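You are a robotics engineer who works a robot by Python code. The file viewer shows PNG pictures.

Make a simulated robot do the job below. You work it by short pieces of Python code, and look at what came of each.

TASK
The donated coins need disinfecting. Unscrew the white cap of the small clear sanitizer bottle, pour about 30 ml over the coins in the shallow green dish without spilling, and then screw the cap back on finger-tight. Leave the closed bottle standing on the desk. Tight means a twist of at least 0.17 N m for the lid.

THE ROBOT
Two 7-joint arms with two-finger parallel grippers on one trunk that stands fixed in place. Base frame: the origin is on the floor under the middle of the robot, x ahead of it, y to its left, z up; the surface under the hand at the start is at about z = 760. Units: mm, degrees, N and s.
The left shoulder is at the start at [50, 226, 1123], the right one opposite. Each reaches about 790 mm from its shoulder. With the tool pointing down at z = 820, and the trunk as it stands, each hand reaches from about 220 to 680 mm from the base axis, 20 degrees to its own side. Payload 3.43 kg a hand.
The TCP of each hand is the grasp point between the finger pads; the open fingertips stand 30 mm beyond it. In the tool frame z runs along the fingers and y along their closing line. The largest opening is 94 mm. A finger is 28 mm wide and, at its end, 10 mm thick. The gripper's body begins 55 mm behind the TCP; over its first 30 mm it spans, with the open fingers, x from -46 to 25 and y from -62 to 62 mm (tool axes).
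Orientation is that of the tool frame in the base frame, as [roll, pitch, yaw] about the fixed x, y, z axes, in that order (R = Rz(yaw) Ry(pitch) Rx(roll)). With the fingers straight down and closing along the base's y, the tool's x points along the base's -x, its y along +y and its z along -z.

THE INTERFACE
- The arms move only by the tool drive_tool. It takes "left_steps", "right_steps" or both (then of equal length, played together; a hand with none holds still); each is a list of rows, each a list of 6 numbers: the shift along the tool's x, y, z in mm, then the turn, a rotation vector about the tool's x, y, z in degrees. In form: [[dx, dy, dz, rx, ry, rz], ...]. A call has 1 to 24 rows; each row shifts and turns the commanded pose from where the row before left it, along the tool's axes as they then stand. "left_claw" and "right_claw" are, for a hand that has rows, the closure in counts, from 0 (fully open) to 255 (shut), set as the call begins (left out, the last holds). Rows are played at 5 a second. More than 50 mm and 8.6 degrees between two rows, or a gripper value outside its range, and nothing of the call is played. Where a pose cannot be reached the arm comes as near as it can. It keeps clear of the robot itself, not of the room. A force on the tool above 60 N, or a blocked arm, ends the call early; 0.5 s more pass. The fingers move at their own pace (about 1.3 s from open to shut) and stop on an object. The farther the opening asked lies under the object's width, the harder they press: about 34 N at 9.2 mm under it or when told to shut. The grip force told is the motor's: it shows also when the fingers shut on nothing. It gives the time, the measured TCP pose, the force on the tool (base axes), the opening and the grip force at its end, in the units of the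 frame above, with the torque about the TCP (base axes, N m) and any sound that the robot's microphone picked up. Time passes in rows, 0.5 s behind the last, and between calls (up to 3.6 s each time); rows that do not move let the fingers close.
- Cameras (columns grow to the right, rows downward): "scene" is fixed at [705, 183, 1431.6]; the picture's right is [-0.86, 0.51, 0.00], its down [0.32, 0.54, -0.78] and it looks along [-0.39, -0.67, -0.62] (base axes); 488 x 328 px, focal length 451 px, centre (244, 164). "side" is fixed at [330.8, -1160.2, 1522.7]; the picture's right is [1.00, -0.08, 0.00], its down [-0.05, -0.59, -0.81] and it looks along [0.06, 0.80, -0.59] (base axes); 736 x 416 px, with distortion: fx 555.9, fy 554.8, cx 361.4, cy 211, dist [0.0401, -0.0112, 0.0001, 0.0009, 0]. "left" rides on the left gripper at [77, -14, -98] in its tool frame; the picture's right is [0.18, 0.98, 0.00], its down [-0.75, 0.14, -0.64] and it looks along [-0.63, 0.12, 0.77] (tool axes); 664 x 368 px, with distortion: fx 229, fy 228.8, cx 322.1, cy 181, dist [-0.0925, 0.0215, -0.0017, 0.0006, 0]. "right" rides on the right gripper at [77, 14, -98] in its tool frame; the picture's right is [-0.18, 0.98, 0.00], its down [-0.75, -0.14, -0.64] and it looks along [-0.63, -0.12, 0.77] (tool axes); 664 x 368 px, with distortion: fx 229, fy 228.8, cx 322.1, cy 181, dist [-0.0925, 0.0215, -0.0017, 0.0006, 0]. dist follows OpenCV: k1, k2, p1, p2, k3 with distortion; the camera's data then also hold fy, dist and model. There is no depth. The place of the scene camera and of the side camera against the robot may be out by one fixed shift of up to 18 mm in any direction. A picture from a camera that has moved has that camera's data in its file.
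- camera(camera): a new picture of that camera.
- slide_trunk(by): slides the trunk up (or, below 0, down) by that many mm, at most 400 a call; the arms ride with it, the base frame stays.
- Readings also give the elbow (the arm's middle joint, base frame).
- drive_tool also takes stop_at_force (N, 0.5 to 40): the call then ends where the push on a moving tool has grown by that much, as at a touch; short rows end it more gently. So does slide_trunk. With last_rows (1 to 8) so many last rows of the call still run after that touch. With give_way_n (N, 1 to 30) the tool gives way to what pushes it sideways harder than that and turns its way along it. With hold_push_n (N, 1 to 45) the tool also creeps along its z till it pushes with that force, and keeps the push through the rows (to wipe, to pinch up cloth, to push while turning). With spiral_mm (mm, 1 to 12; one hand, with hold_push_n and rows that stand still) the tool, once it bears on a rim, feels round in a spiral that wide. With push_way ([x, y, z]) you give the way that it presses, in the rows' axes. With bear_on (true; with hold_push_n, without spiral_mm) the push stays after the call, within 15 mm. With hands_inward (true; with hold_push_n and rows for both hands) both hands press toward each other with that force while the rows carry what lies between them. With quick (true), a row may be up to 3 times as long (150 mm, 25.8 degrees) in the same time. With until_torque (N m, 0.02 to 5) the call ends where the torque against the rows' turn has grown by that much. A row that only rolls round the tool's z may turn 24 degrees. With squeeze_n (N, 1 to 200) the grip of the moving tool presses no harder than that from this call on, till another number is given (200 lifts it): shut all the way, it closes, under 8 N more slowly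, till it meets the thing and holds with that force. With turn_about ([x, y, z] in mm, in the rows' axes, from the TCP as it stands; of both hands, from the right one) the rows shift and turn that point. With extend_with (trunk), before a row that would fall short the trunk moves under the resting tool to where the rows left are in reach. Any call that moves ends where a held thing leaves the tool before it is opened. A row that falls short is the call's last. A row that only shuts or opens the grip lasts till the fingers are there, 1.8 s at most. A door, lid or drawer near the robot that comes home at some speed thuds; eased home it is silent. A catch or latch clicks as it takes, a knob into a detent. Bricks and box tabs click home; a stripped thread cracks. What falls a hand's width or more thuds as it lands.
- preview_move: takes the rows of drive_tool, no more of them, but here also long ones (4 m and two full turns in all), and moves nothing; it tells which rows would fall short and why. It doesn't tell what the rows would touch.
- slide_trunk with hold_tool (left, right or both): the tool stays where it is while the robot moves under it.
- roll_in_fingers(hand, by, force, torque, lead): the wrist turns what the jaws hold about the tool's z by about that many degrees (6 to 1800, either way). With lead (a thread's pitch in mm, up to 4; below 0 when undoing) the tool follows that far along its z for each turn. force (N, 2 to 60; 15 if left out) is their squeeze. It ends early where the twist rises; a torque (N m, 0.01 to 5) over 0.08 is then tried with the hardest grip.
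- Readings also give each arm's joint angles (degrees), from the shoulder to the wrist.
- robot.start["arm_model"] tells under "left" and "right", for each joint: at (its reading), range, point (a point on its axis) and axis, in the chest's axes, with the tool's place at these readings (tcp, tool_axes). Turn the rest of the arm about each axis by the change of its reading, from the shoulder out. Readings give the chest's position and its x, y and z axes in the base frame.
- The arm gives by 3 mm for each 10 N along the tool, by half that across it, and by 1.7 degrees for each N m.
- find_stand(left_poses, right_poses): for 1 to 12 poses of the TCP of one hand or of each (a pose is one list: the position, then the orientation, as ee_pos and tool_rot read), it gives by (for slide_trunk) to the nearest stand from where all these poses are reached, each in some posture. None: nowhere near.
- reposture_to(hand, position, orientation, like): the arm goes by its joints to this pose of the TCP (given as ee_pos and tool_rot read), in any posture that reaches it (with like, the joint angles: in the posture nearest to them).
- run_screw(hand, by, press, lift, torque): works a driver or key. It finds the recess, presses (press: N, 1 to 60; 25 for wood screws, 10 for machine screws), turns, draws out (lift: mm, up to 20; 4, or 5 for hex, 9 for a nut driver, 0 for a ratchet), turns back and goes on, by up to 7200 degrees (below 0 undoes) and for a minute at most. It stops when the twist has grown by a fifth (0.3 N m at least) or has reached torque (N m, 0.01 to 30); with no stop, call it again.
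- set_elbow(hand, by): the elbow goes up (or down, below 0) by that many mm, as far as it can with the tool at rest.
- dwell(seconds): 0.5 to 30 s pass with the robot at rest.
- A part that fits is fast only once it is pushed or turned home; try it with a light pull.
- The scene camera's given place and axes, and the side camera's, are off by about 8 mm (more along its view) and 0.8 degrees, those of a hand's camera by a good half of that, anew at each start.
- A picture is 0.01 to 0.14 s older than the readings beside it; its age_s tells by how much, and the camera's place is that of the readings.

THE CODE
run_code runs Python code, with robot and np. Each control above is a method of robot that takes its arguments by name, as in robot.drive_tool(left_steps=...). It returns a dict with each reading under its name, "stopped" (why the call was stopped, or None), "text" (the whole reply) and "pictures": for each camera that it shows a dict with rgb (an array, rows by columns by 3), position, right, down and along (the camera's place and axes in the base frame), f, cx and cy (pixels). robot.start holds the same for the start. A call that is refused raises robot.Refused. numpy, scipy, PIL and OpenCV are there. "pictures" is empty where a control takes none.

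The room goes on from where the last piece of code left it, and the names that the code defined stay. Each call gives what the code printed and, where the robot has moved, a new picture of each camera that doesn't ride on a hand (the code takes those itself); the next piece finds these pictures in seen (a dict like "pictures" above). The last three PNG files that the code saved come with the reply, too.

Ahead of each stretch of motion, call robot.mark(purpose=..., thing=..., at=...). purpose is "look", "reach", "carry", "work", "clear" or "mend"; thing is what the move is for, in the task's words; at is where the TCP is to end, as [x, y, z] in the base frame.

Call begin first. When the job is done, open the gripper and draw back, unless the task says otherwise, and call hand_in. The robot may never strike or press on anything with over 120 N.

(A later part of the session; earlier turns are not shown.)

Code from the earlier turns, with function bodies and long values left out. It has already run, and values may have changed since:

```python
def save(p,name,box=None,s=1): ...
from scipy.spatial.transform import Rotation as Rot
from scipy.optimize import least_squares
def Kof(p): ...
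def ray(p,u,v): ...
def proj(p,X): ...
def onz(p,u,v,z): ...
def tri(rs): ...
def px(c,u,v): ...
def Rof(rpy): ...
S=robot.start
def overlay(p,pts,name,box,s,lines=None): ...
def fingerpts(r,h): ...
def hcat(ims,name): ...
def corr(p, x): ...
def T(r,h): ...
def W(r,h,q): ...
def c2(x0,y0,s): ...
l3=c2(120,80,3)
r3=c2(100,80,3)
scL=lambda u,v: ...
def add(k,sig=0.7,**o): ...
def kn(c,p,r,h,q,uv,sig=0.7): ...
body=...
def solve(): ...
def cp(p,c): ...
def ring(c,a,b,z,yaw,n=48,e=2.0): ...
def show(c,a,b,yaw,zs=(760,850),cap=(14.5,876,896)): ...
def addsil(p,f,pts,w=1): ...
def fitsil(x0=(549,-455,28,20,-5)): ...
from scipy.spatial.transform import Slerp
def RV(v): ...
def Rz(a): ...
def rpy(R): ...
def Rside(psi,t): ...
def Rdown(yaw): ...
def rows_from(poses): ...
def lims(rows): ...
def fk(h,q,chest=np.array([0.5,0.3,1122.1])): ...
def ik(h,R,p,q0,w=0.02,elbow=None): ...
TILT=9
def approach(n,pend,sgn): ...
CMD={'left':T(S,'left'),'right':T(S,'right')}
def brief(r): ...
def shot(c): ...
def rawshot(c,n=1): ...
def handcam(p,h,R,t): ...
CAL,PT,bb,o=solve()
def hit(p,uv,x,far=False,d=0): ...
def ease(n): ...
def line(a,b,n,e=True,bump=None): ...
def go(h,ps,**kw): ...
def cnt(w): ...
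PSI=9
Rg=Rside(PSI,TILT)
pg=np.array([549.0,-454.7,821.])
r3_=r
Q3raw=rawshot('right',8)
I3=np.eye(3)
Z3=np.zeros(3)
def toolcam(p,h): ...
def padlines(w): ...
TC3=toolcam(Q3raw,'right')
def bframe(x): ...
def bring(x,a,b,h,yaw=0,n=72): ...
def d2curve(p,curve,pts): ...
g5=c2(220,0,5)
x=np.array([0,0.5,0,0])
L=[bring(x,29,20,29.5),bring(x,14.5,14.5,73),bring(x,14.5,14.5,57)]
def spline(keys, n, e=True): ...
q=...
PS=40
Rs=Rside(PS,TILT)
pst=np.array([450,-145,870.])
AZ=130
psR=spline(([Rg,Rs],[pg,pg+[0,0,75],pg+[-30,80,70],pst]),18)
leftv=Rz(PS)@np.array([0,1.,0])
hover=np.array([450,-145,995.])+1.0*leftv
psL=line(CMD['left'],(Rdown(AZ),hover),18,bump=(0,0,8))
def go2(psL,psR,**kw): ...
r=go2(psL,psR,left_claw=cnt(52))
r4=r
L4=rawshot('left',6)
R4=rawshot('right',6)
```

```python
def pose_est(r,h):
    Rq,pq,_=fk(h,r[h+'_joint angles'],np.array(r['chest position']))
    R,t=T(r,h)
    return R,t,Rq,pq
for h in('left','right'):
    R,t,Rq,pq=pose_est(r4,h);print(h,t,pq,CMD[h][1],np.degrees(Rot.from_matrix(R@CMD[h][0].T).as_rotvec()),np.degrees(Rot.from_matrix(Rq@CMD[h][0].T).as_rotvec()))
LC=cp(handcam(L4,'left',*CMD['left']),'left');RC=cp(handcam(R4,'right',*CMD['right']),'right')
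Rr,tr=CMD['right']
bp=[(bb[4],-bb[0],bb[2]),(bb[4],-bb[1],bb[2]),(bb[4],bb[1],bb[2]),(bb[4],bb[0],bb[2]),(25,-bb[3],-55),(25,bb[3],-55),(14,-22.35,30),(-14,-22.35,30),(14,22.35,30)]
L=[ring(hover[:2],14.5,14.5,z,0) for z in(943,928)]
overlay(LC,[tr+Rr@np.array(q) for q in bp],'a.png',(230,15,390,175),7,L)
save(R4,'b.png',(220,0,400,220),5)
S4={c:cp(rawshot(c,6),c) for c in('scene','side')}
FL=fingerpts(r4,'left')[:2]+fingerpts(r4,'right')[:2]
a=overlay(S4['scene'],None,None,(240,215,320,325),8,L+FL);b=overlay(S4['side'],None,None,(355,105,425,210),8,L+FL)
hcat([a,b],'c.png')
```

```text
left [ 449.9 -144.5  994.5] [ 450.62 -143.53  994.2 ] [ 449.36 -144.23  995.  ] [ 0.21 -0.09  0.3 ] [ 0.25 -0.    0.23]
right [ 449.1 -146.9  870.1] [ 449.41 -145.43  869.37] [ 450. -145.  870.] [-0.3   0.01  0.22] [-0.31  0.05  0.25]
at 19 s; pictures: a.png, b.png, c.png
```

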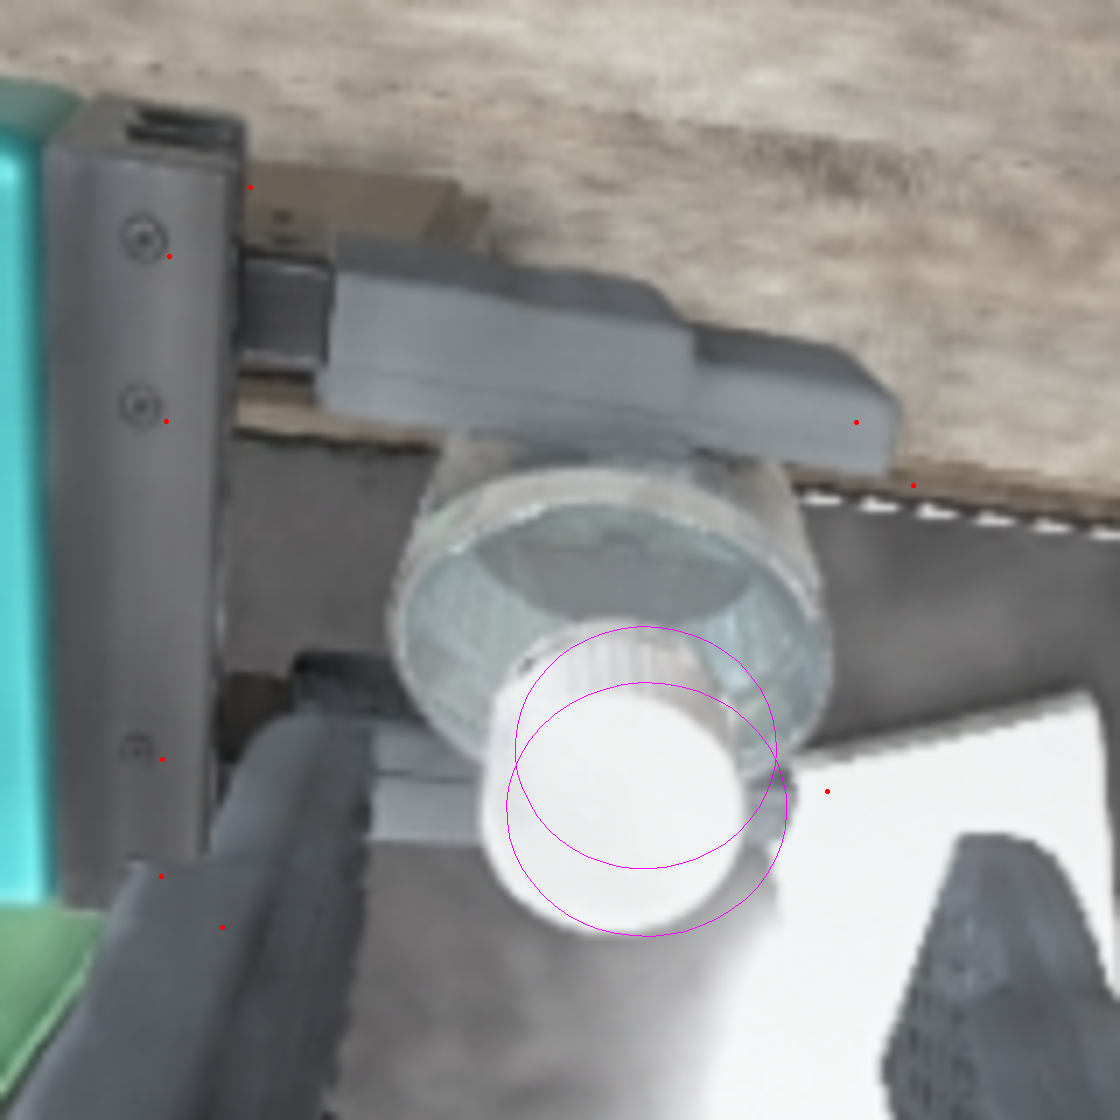

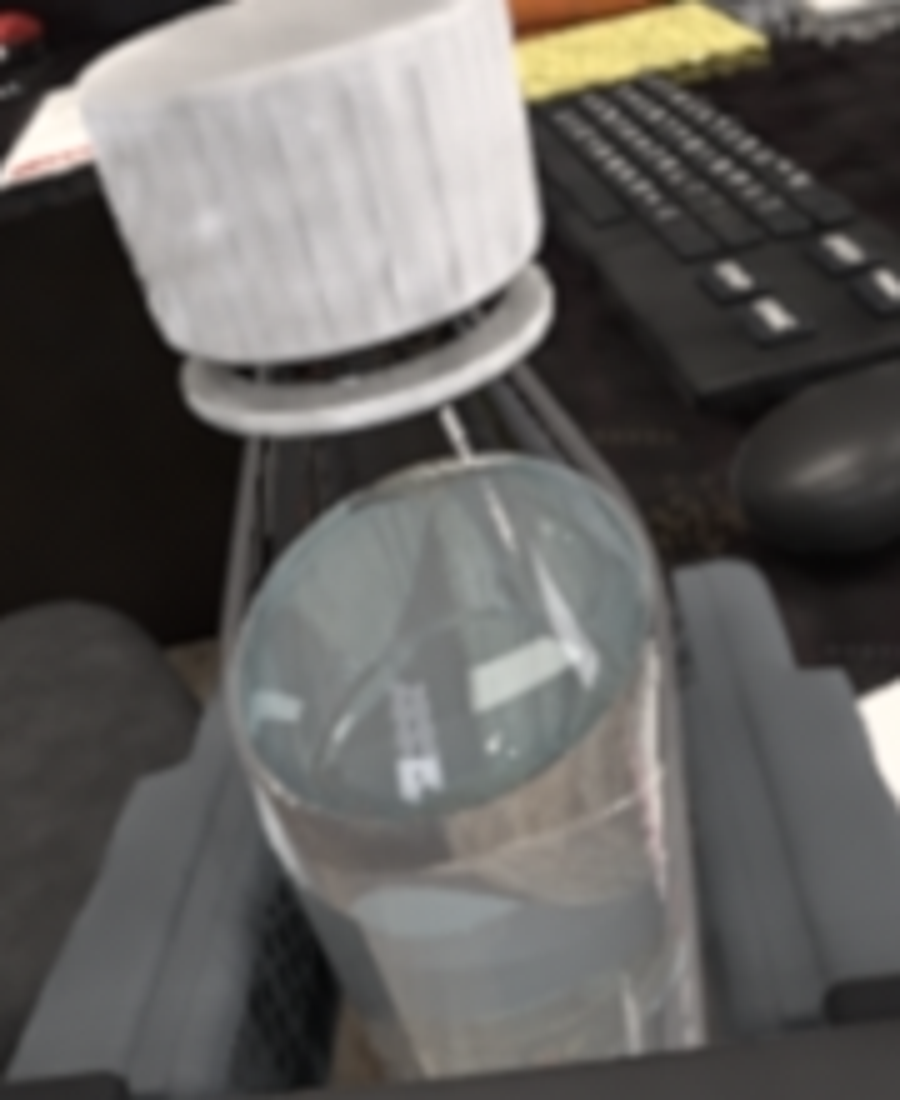

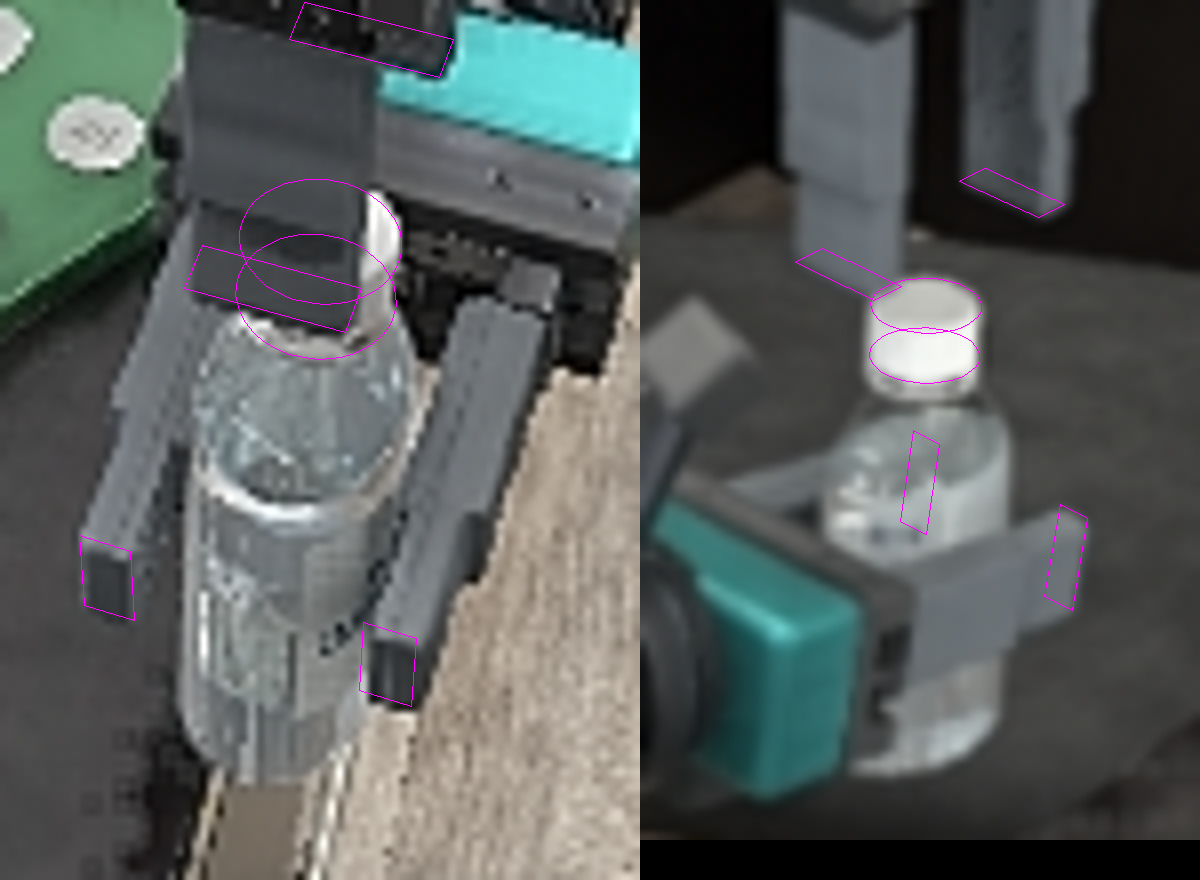

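```python
l7=c2(230,15,7)
capL=[l7(*u) for u in[(482,810),(500,880),(550,925),(610,938),(680,915),(730,865),(745,810),(725,745),(680,705),(620,688)]]
ctop=[g5(*u) for u in[(80,95),(130,108),(200,100),(300,75),(400,40),(100,58),(170,22)]]
cbot=[g5(*u) for u in[(170,345),(230,360),(300,358),(400,333),(480,298),(535,252)]]
csil=[g5(*u) for u in[(90,140),(150,310),(512,30),(542,220)]]
flg=[g5(*u) for u in[(182,385),(220,425),(300,435),(400,413),(500,368),(550,315)]]
Lpts=[((bb[4],-bb[0],bb[2]),l7(144,239),.4),((bb[4],-bb[1],bb[2]),l7(140,405),.4),((bb[4],bb[1],bb[2]),l7(137,748),.5),((14,-22.35,30),l7(889,476),.8)]
Lown=[((14,25.85,30),l7(957,835),.8),((-14,25.85,30),l7(883,1066),.8)]
def mean_pose(r,h):
    R,t,Rq,pq=pose_est(r,h);return R,(t+pq+CMD[h][1])/3
RL,tL=mean_pose(r4,'left');RR,tR=mean_pose(r4,'right')
def silres(p,R,t,x,rad,pts):
    Rb,ob=bframe(x);a=Rb[:,2];out=[]
    for uv in pts:
        o,d=ray(p,*uv);n=np.cross(d,a);n/=np.linalg.norm(n);out.append(abs(n@(ob-o))-rad)
    return out
def res(v):
    x=v[:4];rad,ht,hb,hf,rf=v[4:9];dL=v[9:15];dR=v[15:21];dp=v[21:27]
    cl=corr(handcam(L4,'left',I3,Z3),CAL['left']+dL);crr=corr(handcam(R4,'right',I3,Z3),CAL['right']+dR)
    Rrel=RL.T@RV(dp[3:])@RR;trel=RL.T@(tR+dp[:3]-tL)
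    r=[]
    r+=list(np.array(d2curve(cl,bring(x,rad-.3,rad-.3,ht)@Rrel.T+trel,capL))/.6)
    r+=list(np.array(d2curve(crr,bring(x,rad-.3,rad-.3,ht),ctop))/.8)+list(np.array(d2curve(crr,bring(x,rad,rad,hb),cbot))/.6)+list(np.array(d2curve(crr,bring(x,rf,rf,hf),flg))/.6)
    r+=list(np.array(silres(crr,I3,Z3,x,rad,csil))/.25)
    for q,uv,s in Lpts: r+=list((proj(cl,Rrel@np.array(q)+trel)[0]-uv)/s)
    for q,uv,s in Lown: r+=list((proj(cl,np.array(q,float))[0]-uv)/s)
    for h,c in(('left',cl),('right',crr)):
        for q,uv in zip(bp,body[h]): r+=list((proj(c,np.array(q))[0]-uv)/.7)
    for q,uv in [((14,-47,30),(431,161)),((-14,-47,30),(476,262)),((14,47,30),(886,85)),((-14,47,30),(884,202))]: r+=list(proj(crr,np.array(q,float))[0]-r3(*uv))
    for q,uv in [((14,-47,30),(385,101)),((-14,-47,30),(386,217)),((14,47,30),(833,181)),((-14,47,30),(788,277))]: r+=list(proj(cl,np.array(q,float))[0]-l3(*uv))
    sg=np.array([1,1,1,.25,.25,.25])
    r+=list(dL/sg)+list(dR/sg)+list(dp/np.array([.9,.9,.9,.1,.1,.1]))+[x[0]/.5,(x[1]-.5)/1.5,x[2]/.6,x[3]/.8]
    return np.array(r)
o=least_squares(res,np.r_[0,.5,0,0,14,73,58,54,14.5,np.zeros(18)]);v=o.x
print(v[:4],v[4:9],v[9:15],v[15:21],v[21:],np.sqrt(np.mean(o.fun**2)))
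XB=v[:4].copy();CAPR,HT,HB,HF,RF=v[4:9];CAL2={'left':CAL['left']+v[9:15],'right':CAL['right']+v[15:21]}
Rb,ob=bframe(XB);dp=v[21:]
capw=tR+dp[:3]+RV(dp[3:])@RR@(ob+Rb[:,2]*HT);axw=RV(dp[3:])@RR@Rb[:,2]
print('cap top in left tool',RL.T@(capw-tL),'axis',RL.T@axw,'world',capw,axw*100)
```

```text
[-0.19  0.31  0.81 -0.02] [13.91 75.38 60.64 55.7  13.92] [ 0.57  1.17 -1.06 -0.06  0.   -0.2 ] [ 1.11 -2.27  0.07 -0.15  0.08 -0.14] [-1.06 -0.29  0.97  0.   -0.02 -0.03] 0.7455717951409107
cap top in left tool [-0.1  -3.12 48.45] axis [ 0.01 -0.01 -1.  ] world [ 447.71 -146.01  946.11] [-1.12 -0.37 99.99]
at 19 s; pictures: none, as the robot has not moved
```

```python
CAL.update(CAL2)
RLc,pLc=CMD['left']
tgt=pLc+RLc@np.array([-0.1,-3.1,31.5])
robot.mark(purpose='reach',thing='white cap',at=[float(v) for v in tgt])
r=go('left',line(CMD['left'],(RLc,tgt),5),left_claw=cnt(42));brief(r);r5=r
L5=rawshot('left',6);R5=rawshot('right',6)
TL=toolcam(L5,'left')
overlay(TL,None,'a.png',(250,70,400,220),7,[ring((0,0),13.7,13.7,17,0)]+padlines(r['left_width']))
save(R5,'b.png',(200,0,400,150),5)
S5={c:cp(rawshot(c,6),c) for c in('scene','side')}
a=overlay(S5['scene'],None,None,(240,215,320,325),8);b=overlay(S5['side'],None,None,(355,105,425,210),8)
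hcat([a,b],'c.png')
```

```text
stopped: None
clock: 20.1
left_ee_pos: [447.6, -147.6, 963.0]
left_tool_rot: [179.8, -0.1, 130.3]
left_force: [1.0, -0.8, -0.4]
left_ft_torque: [-0.02, -0.01, -0.02]
left_width: 42.0
left_gripper_force: 0.0
left_joint angles: [92.6, -15.8, -87.1, 55.7, -89.2, 93.5, -158.1]
left_elbow: [334.5, 123.1, 1136.6]
right_ee_pos: [449.9, -146.4, 869.7]
right_tool_rot: [178.8, -80.8, 41.4]
right_force: [0.7, 0.3, -2.9]
right_ft_torque: [0.0, 0.01, -0.03]
right_width: 44.7
right_gripper_force: 33.7
right_joint angles: [-7.9, -3.4, 10.5, 118.2, -116.8, 58.5, -60.1]
right_elbow: [28.6, -210.8, 817.5]
left joints allow a turn about the tool's z of: [10.0, -330.0]
chest position: [0.7, 0.2, 1121.9]
at 20 s; pictures: scene, side, a.png, b.png, c.png
```

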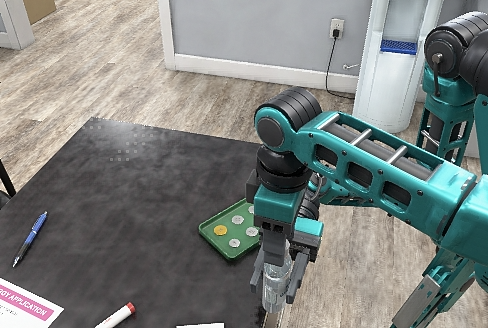

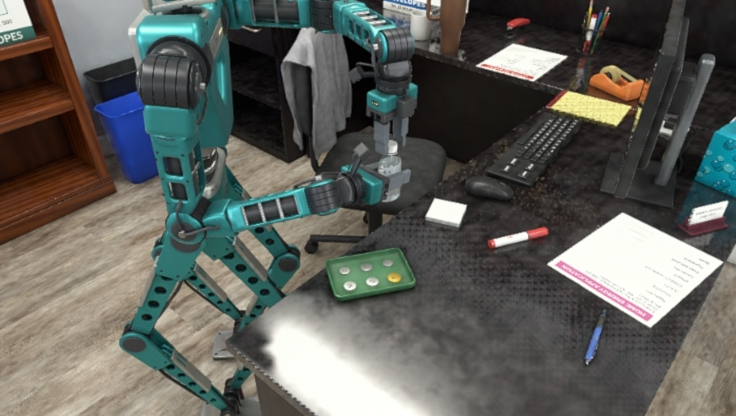

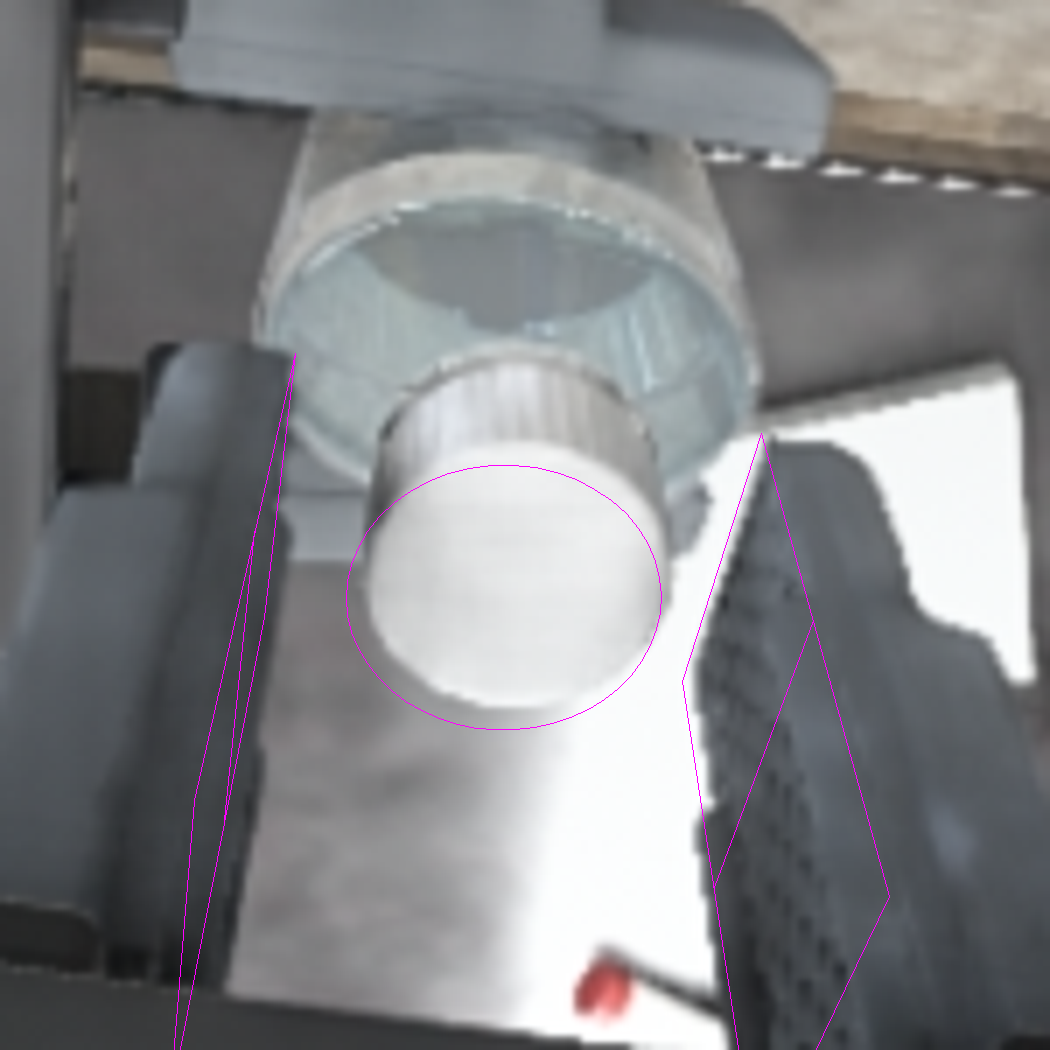

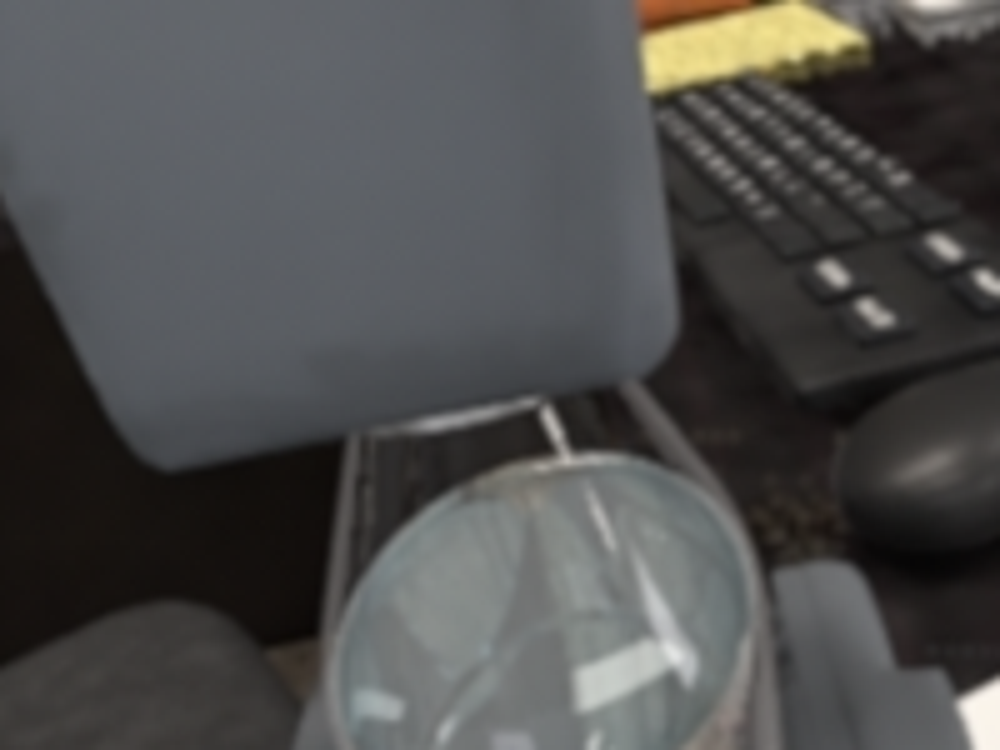

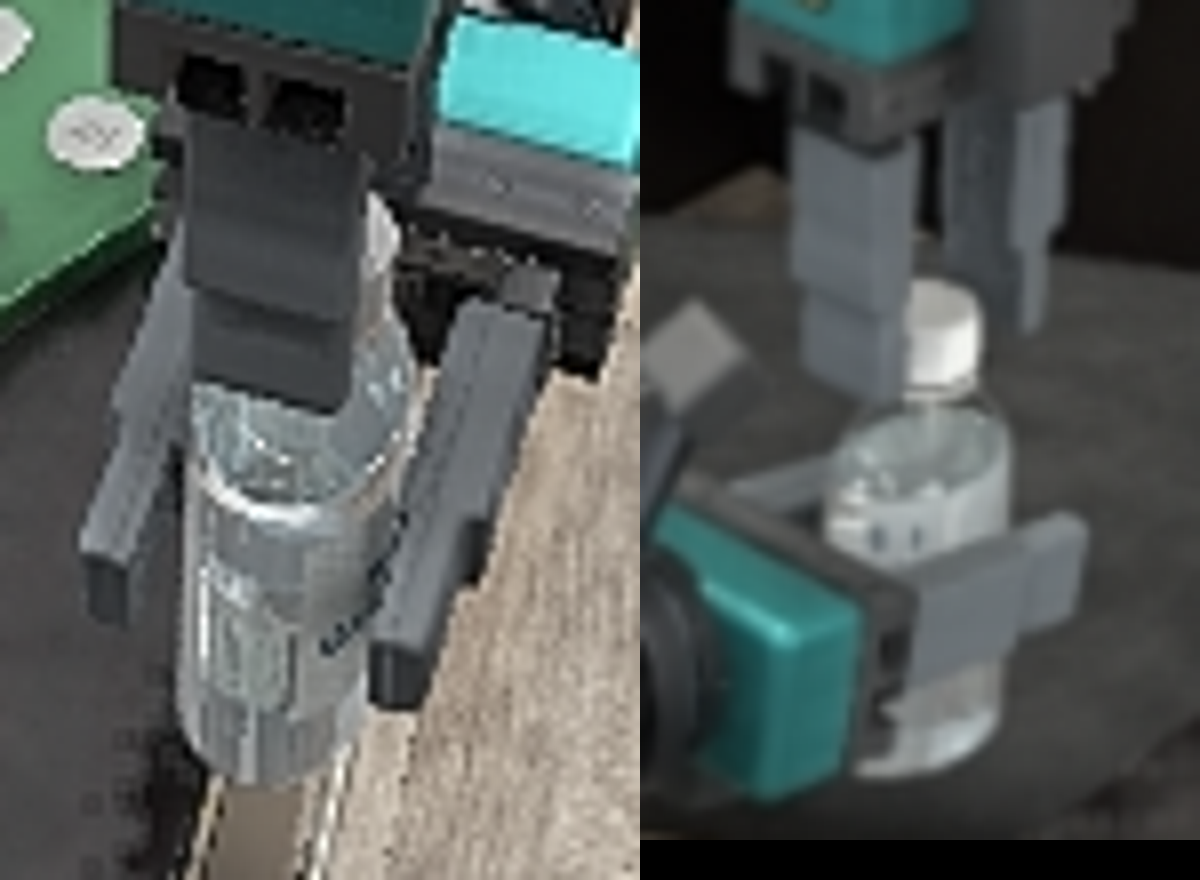

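```python
m7=c2(250,70,7);h5=c2(200,0,5)
capL5=[m7(*u) for u in[(368,580),(385,645),(440,692),(515,710),(590,692),(645,645),(670,580),(655,512),(600,462),(520,441),(440,460)]]
RL,tL=mean_pose(r5,'left');RR,tR=mean_pose(r5,'right');Rrel=RL.T@RR
TL=toolcam(L5,'left');TR=toolcam(R5,'right');Rb,ob=bframe(XB);capR=ob+Rb[:,2]*HT
def fres(c,full=False):
    trel=c[:3]-Rrel@capR
    r=list(np.array(d2curve(TL,bring(XB,c[3],c[3],HT)@Rrel.T+trel,capL5))/.5)
    toR=lambda Q:(np.array(Q,float)-trel)@Rrel
    hw=c[4];yo=-30.
    e1=d2curve(TR,toR([(hw,yo,z) for z in np.linspace(5,32,10)]),[h5(0,195),h5(110,425)])
    e2=d2curve(TR,toR([(-hw,yo+2,z) for z in np.linspace(5,32,10)]),[h5(640,30),h5(678,310)])
    e3=d2curve(TR,toR([(x,yo+.5,29.8) for x in np.linspace(-14,14,10)]),[h5(200,467),h5(400,428),h5(600,387)])
    r+=list(np.r_[e1,e2,e3]/1.5)+[(c[3]-13.6)/.3,(hw-13.7)/.5]
    return r
o=least_squares(fres,[0,0,17,13.6,13.7]);print(o.x,o.fun)
# side camera check: cap vs fingers
for cz in (15,17,19): pass
FL=fingerpts(r5,'left')[:2]
cw=tL+RL@o.x[:3];print(cw)
L=[ring(cw[:2],14,14,cw[2]-dz,0) for dz in(0,14.7)]
a=overlay(S5['scene'],None,None,(250,225,310,285),12,L+FL);b=overlay(S5['side'],None,None,(365,120,415,175),14,L+FL)
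hcat([a,b],'c.png')
```

```text
[ 1.34  1.04 18.65 13.53 13.9 ] [-1.26  0.12  0.32  0.39 -0.37 -1.28 -0.92  0.31  0.58  1.08  0.84  0.58
  1.05  0.68  0.42 -0.78 -0.91 -0.42 -0.23  0.41]
[ 447.73 -145.33  944.45]
at 20 s; pictures: c.png
```

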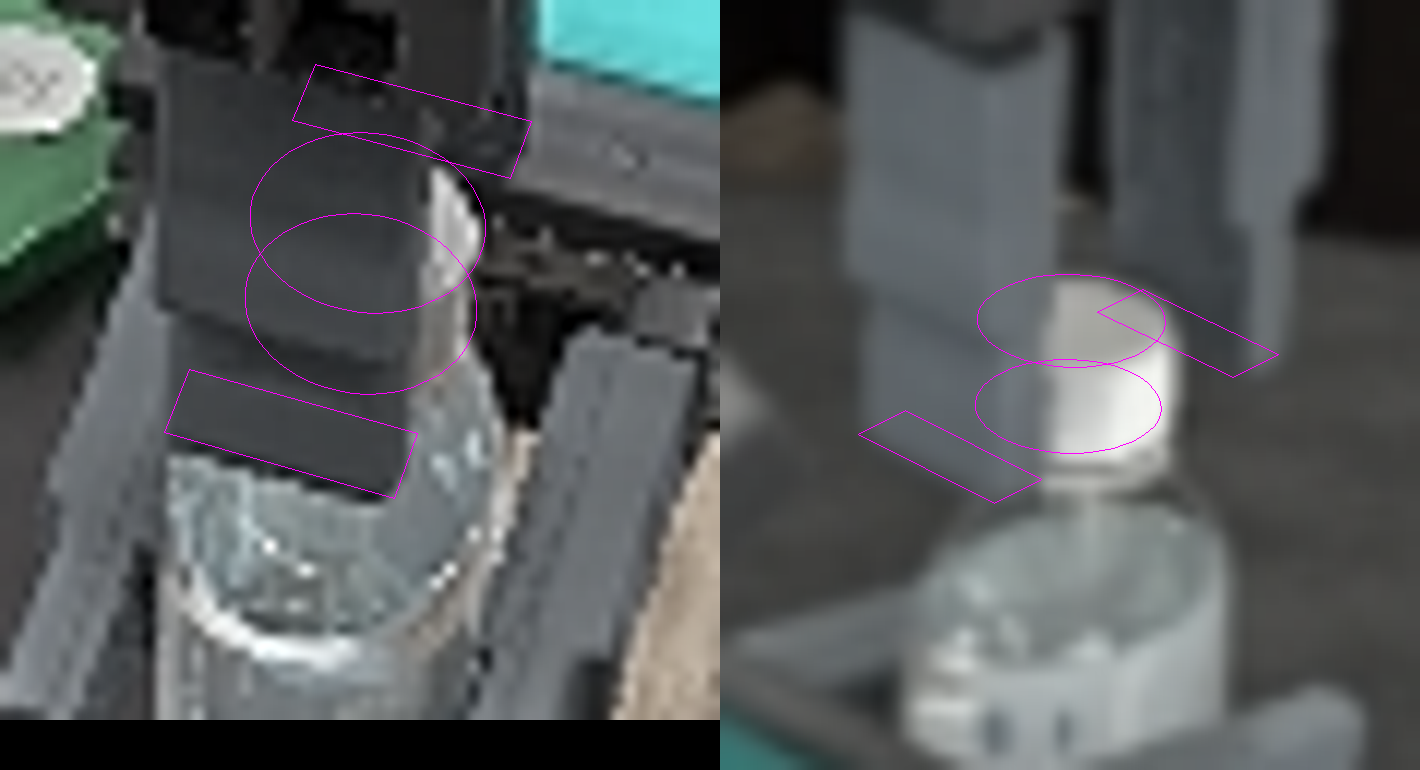

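```python
def step(h,rows,**kw):
    r=robot.drive_tool(**{h+'_steps':[[float(x) for x in w] for w in rows]},**kw)
    R,p=CMD[h]
    for w in rows: p=p+R@np.array(w[:3],float);R=R@RV(w[3:])
    CMD[h]=(R,p);return r
def ft(r):
    print(r['clock'],'stop:',r['stopped'],'| L',r['left_ee_pos'],r['left_tool_rot'],'F',r.get('left_mean force',r['left_force']),'T',r['left_ft_torque'],'w',r['left_width'],'q7',r['left_joint angles'][6],'\n     | R',r['right_ee_pos'],r['right_tool_rot'],'F',r.get('right_mean force',r['right_force']),'T',r['right_ft_torque'],'w',r['right_width'],{k:r[k] for k in r if 'sound' in k})
r=step('left',[[1.2,0.6,2.0,0,0,0]]);ft(r)
r=step('left',[[0]*6],left_claw=255);ft(r)
L6=rawshot('left',4);R6=rawshot('right',4)
GRIP0=CMD['left']
robot.mark(purpose='work',thing='white cap (unscrew)',at=[float(v) for v in CMD['left'][1]+[0,0,3]])
PITCH=3.0
def turnrows(ds): return [[0,0,PITCH*d/360,0,0,d] for d in ds]
r=step('left',turnrows([-6,-10,-14,-15,-15]),until_torque=0.9);ft(r);print(r['text'])
L7=rawshot('left',4);R7=rawshot('right',4)
hcat([overlay(L6,None,None,(250,70,400,220),5),overlay(L7,None,None,(250,70,400,220),5)],'a.png')
hcat([overlay(R6,None,None,(200,0,400,200),4),overlay(R7,None,None,(200,0,400,200),4)],'b.png')
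```

```text
20.9 stop: None | L [448.1, -146.0, 961.5] [179.8, -0.1, 130.3] F [-1.1, 0.6, 1.0] T [-0.01, -0.02, 0.0] w 42.0 q7 -157.8 
     | R [449.9, -146.4, 869.7] [178.7, -80.8, 41.4] F [0.2, 0.6, -3.8] T [-0.02, -0.03, 0.01] w 44.7 {}
21.6 stop: None | L [448.5, -145.9, 961.3] [179.8, -0.1, 130.3] F [0.36, 0.32, 0.2] T [0.02, 0.01, 0.02] w 26.5 q7 -157.8 
     | R [449.9, -146.5, 869.6] [178.8, -80.8, 41.4] F [-0.26, -0.04, -3.28] T [0.03, -0.06, -0.02] w 44.7 {}
23.1 stop: None | L [446.4, -145.1, 961.5] [-179.8, -0.1, -169.7] F [0.2, -1.4, 0.2] T [-0.02, 0.03, -0.05] w 26.5 q7 -97.3 
     | R [448.6, -145.4, 869.6] [176.8, -81.0, 43.2] F [-1.7, 2.0, -3.9] T [-0.16, -0.25, 0.04] w 44.7 {}
clock: 23.1
left_ee_pos: [446.4, -145.1, 961.5]
left_tool_rot: [-179.8, -0.1, -169.7]
left_force: [0.2, -1.4, 0.2]
left_ft_torque: [-0.02, 0.03, -0.05]
left_width: 26.5
left_gripper_force: 34.2
left_joint angles: [92.6, -14.6, -87.5, 57.7, -88.7, 92.7, -97.3]
left_elbow: [339.3, 128.0, 1134.6]
right_ee_pos: [448.6, -145.4, 869.6]
right_tool_rot: [176.8, -81.0, 43.2]
right_force: [-1.7, 2.0, -3.9]
right_ft_torque: [-0.16, -0.25, 0.04]
right_width: 44.7
right_gripper_force: 34.0
right_joint angles: [-8.2, -3.6, 10.3, 118.4, -116.8, 58.2, -60.6]
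right_elbow: [26.3, -206.8, 816.2]
left joints allow a turn about the tool's z of: [70.0, -270.0]
trunk travel left (down, up): [-150.0, 117.0]
chest position: [0.8, 0.2, 1121.9]
chest axes: [[1.0, 0.0, -0.0003], [0.0, 1.0, 0.0001], [0.0003, -0.0001, 1.0]]
at 23 s; pictures: scene, side, a.png, b.png
```

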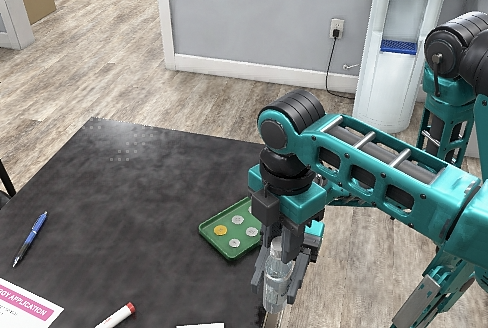

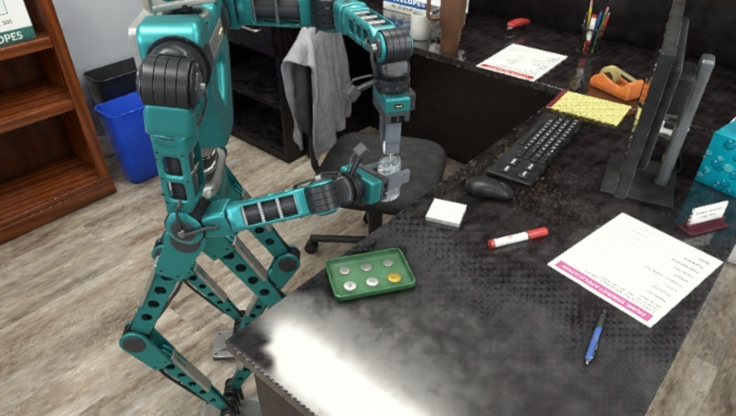

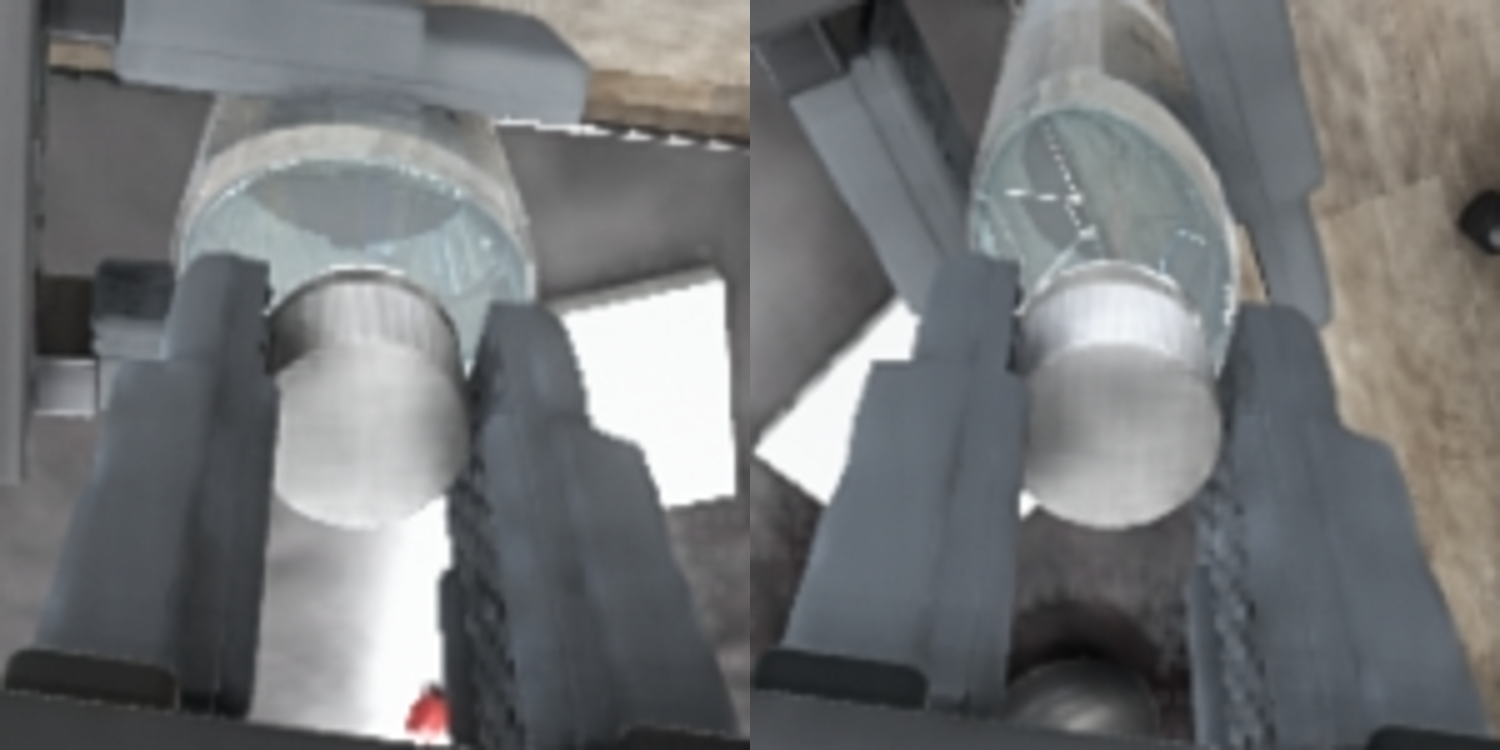

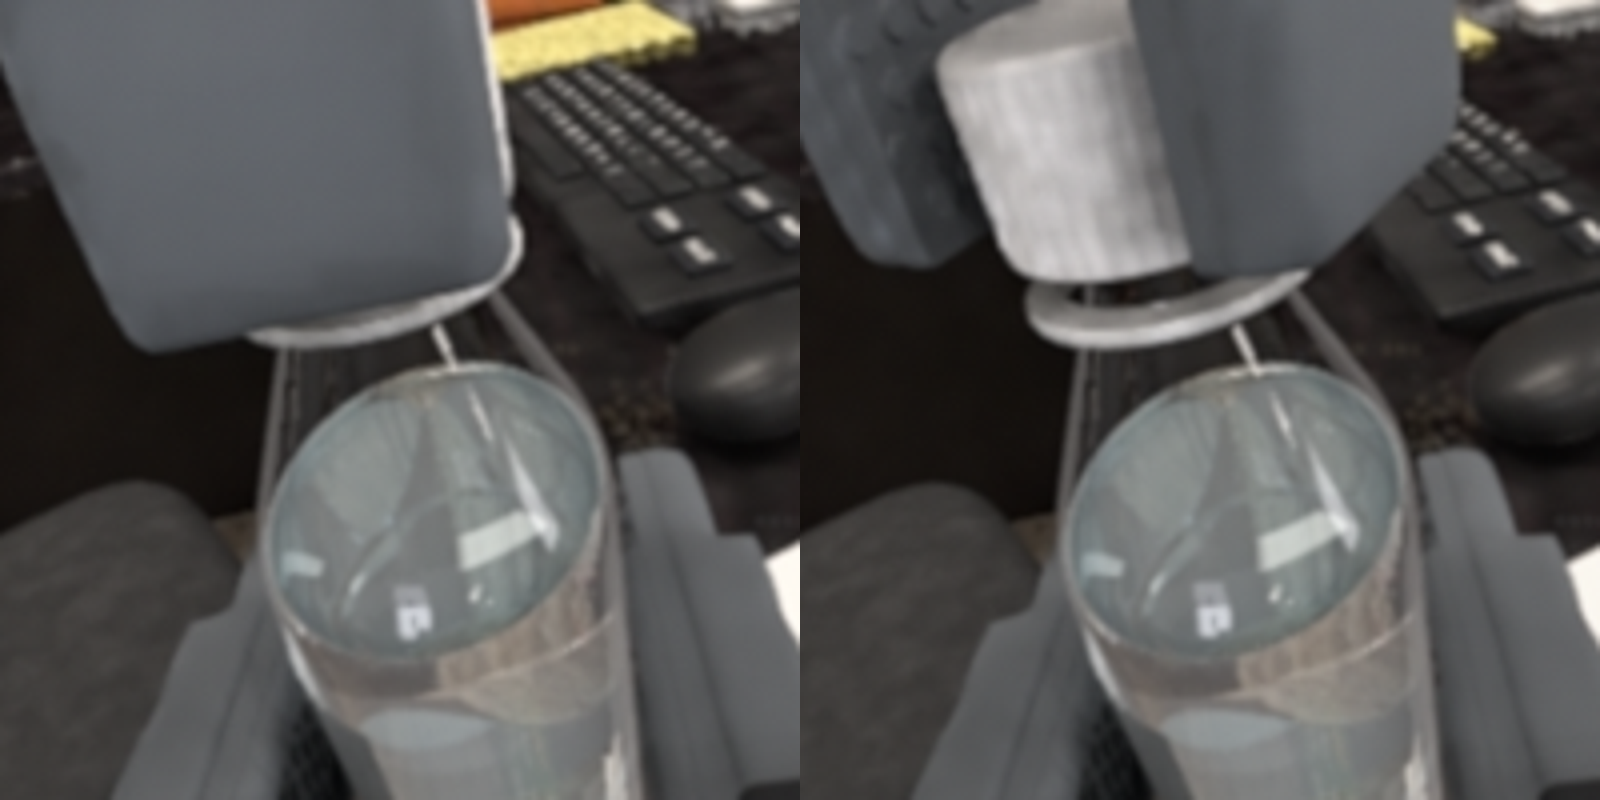

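```python
PITCH=3.3
r=step('left',turnrows([-12,-20,-23,-23,-23,-23,-23,-23,-23,-23,-23,-14,-7]),until_torque=0.6);ft(r)
L8=rawshot('left',4);R8=rawshot('right',4)
hcat([overlay(L8,None,None,(250,70,400,220),5),overlay(R8,None,None,(200,0,400,200),4)],'a.png')
print([l for l in r['text'].split('\n') if 'allow' in l or 'sound' in l or 'hear' in l])
```

```text
26.2 stop: None | L [447.9, -144.7, 964.8] [-180.0, 0.0, 90.1] F [1.4, -1.1, 0.7] T [0.01, -0.1, -0.01] w 26.5 q7 162.2 
     | R [448.5, -144.8, 870.3] [178.0, -80.9, 41.9] F [-2.1, 0.7, -4.2] T [-0.05, -0.13, -0.03] w 44.7 {}
["left joints allow a turn about the tool's z of: [330.0, -10.0]"]
at 26 s; pictures: scene, side, a.png
```

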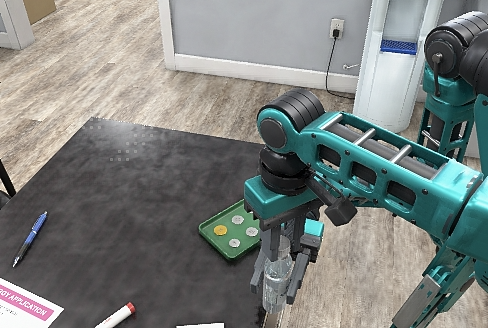

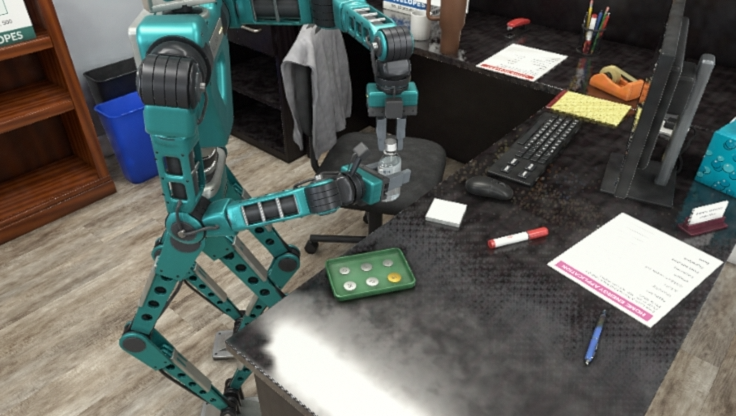

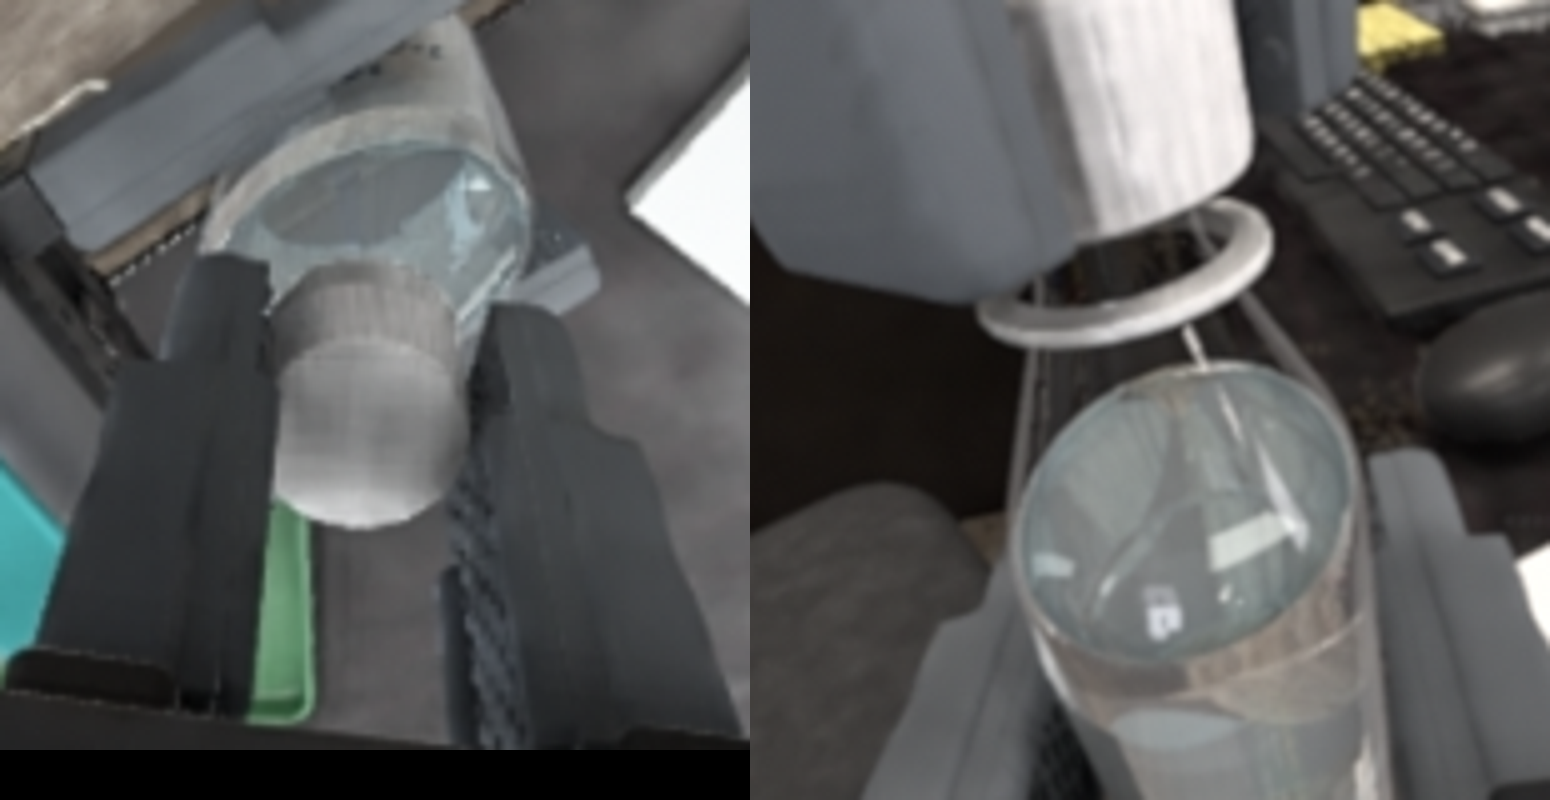

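```python
TOP=CMD['left']
r=robot.drive_tool(left_steps=[[0,0,-d,0,0,0] for d in (1.0,1.0,1.0,1.5,2.5,4,5,5,4)],stop_at_force=4);ft(r);print(r['text']);r9=r
L9=rawshot('left',4);R9=rawshot('right',4)
hcat([overlay(L9,None,None,(250,70,400,220),5),overlay(R9,None,None,(200,0,400,200),4)],'a.png')
```

```text
28.5 stop: None | L [447.4, -144.4, 989.9] [-179.9, -0.1, 90.0] F [0.4, 0.3, -0.5] T [-0.04, 0.02, 0.02] w 26.5 q7 161.4 
     | R [448.9, -145.0, 870.3] [179.7, -80.8, 40.5] F [-1.2, 0.5, -2.5] T [-0.01, -0.01, 0.0] w 44.7 {}
clock: 28.5
left_ee_pos: [447.4, -144.4, 989.9]
left_tool_rot: [-179.9, -0.1, 90.0]
left_force: [0.4, 0.3, -0.5]
left_ft_torque: [-0.04, 0.02, 0.02]
left_width: 26.5
left_gripper_force: 33.8
left_joint angles: [96.8, -15.3, -88.0, 55.8, -84.6, 94.0, 161.4]
left_elbow: [334.7, 128.5, 1157.6]
right_ee_pos: [448.9, -145.0, 870.3]
right_tool_rot: [179.7, -80.8, 40.5]
right_force: [-1.2, 0.5, -2.5]
right_ft_torque: [-0.01, -0.01, 0.0]
right_width: 44.7
right_gripper_force: 34.1
right_joint angles: [-7.9, -3.6, 10.4, 118.2, -117.0, 58.3, -60.0]
right_elbow: [27.1, -208.9, 818.0]
left joints allow a turn about the tool's z of: [330.0, -10.0]
trunk travel left (down, up): [-150.0, 117.0]
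chest position: [0.7, 0.2, 1122.2]
chest axes: [[1.0, 0.0, -0.0003], [0.0, 1.0, 0.0001], [0.0003, -0.0001, 1.0]]
at 28 s; pictures: scene, side, a.png
```

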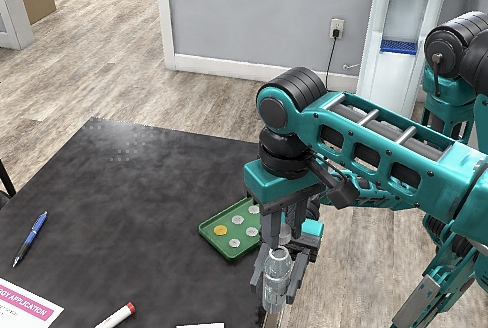

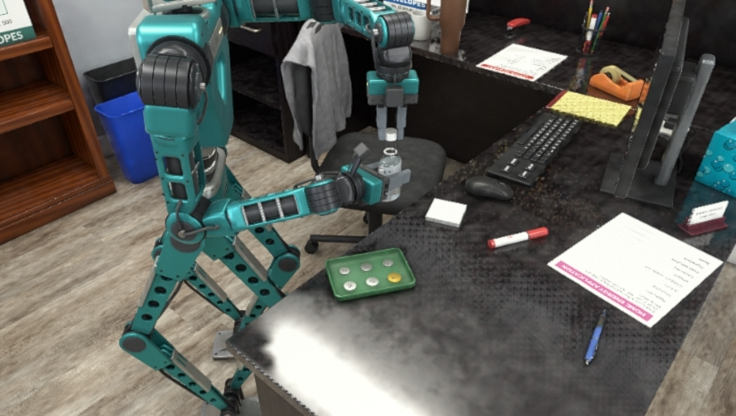

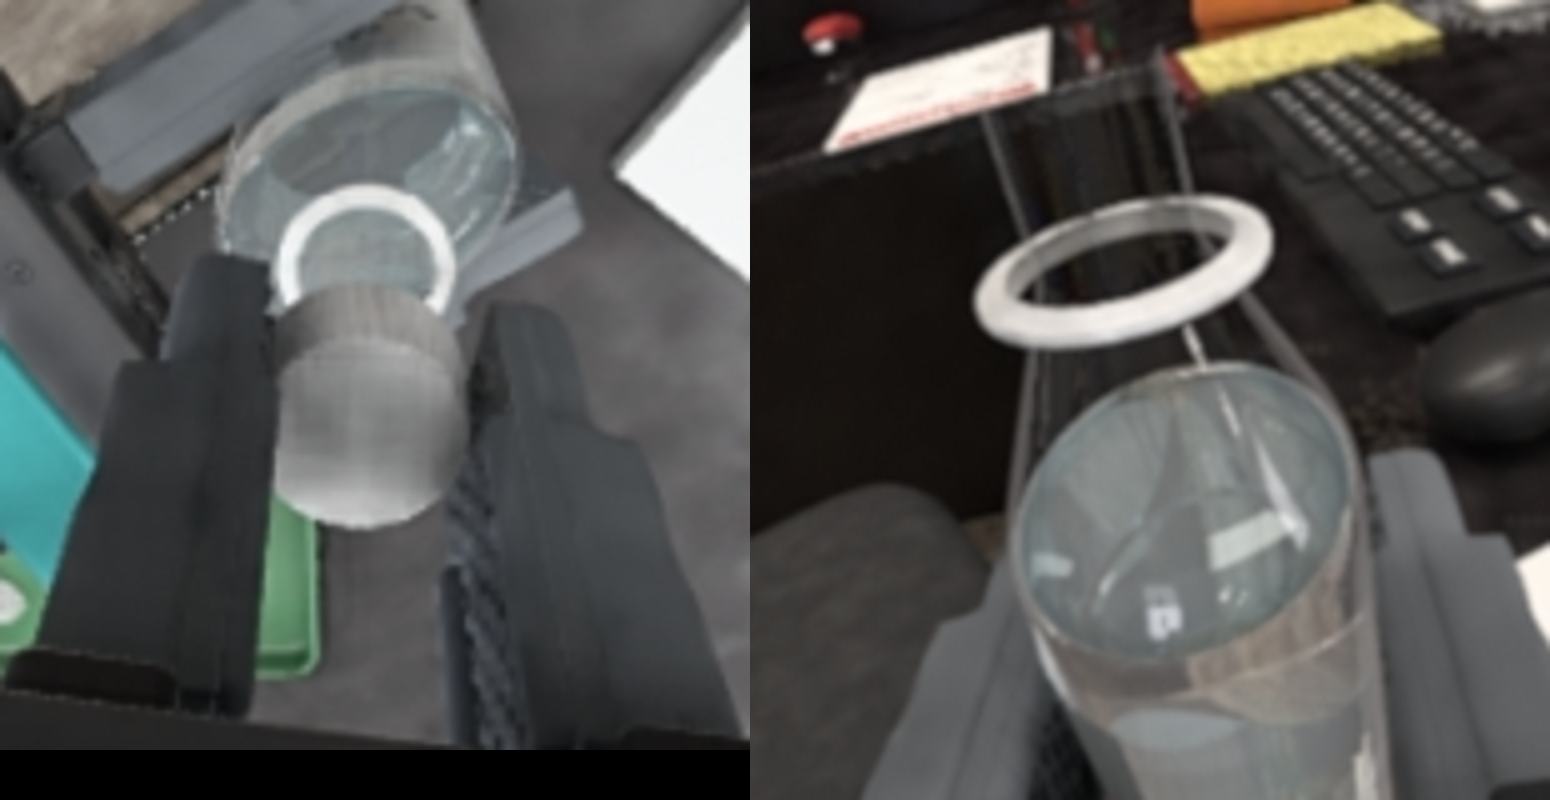

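```python
CMD['left']=(TOP[0],TOP[1]+TOP[0]@np.array([0,0,-25.]))
r=robot.dwell(seconds=12);W0=r['right_mean force'];print(W0,r['left_mean force']);r9=r
R9=rawshot('right',12);L9=rawshot('left',12);S9={c:cp(rawshot(c,12),c) for c in('scene','side')}
def enh(p,g=0.6):
    q=dict(p);q['rgb']=(255*(p['rgb']/255.)**g).astype(np.uint8);return q
save(enh(R9),'a.png',(235,0,385,220),6)
save(L9,'b.png',(280,65,375,150),10)
a=overlay(S9['scene'],None,None,(255,230,305,320),10);b=overlay(enh(S9['side'],.75),None,None,(370,125,415,205),12)
hcat([a,b],'c.png')
```

```text
[0.13, 0.06, -3.18] [-0.07, 0.01, -0.1]
at 40 s; pictures: scene, side, a.png, b.png, c.png
```

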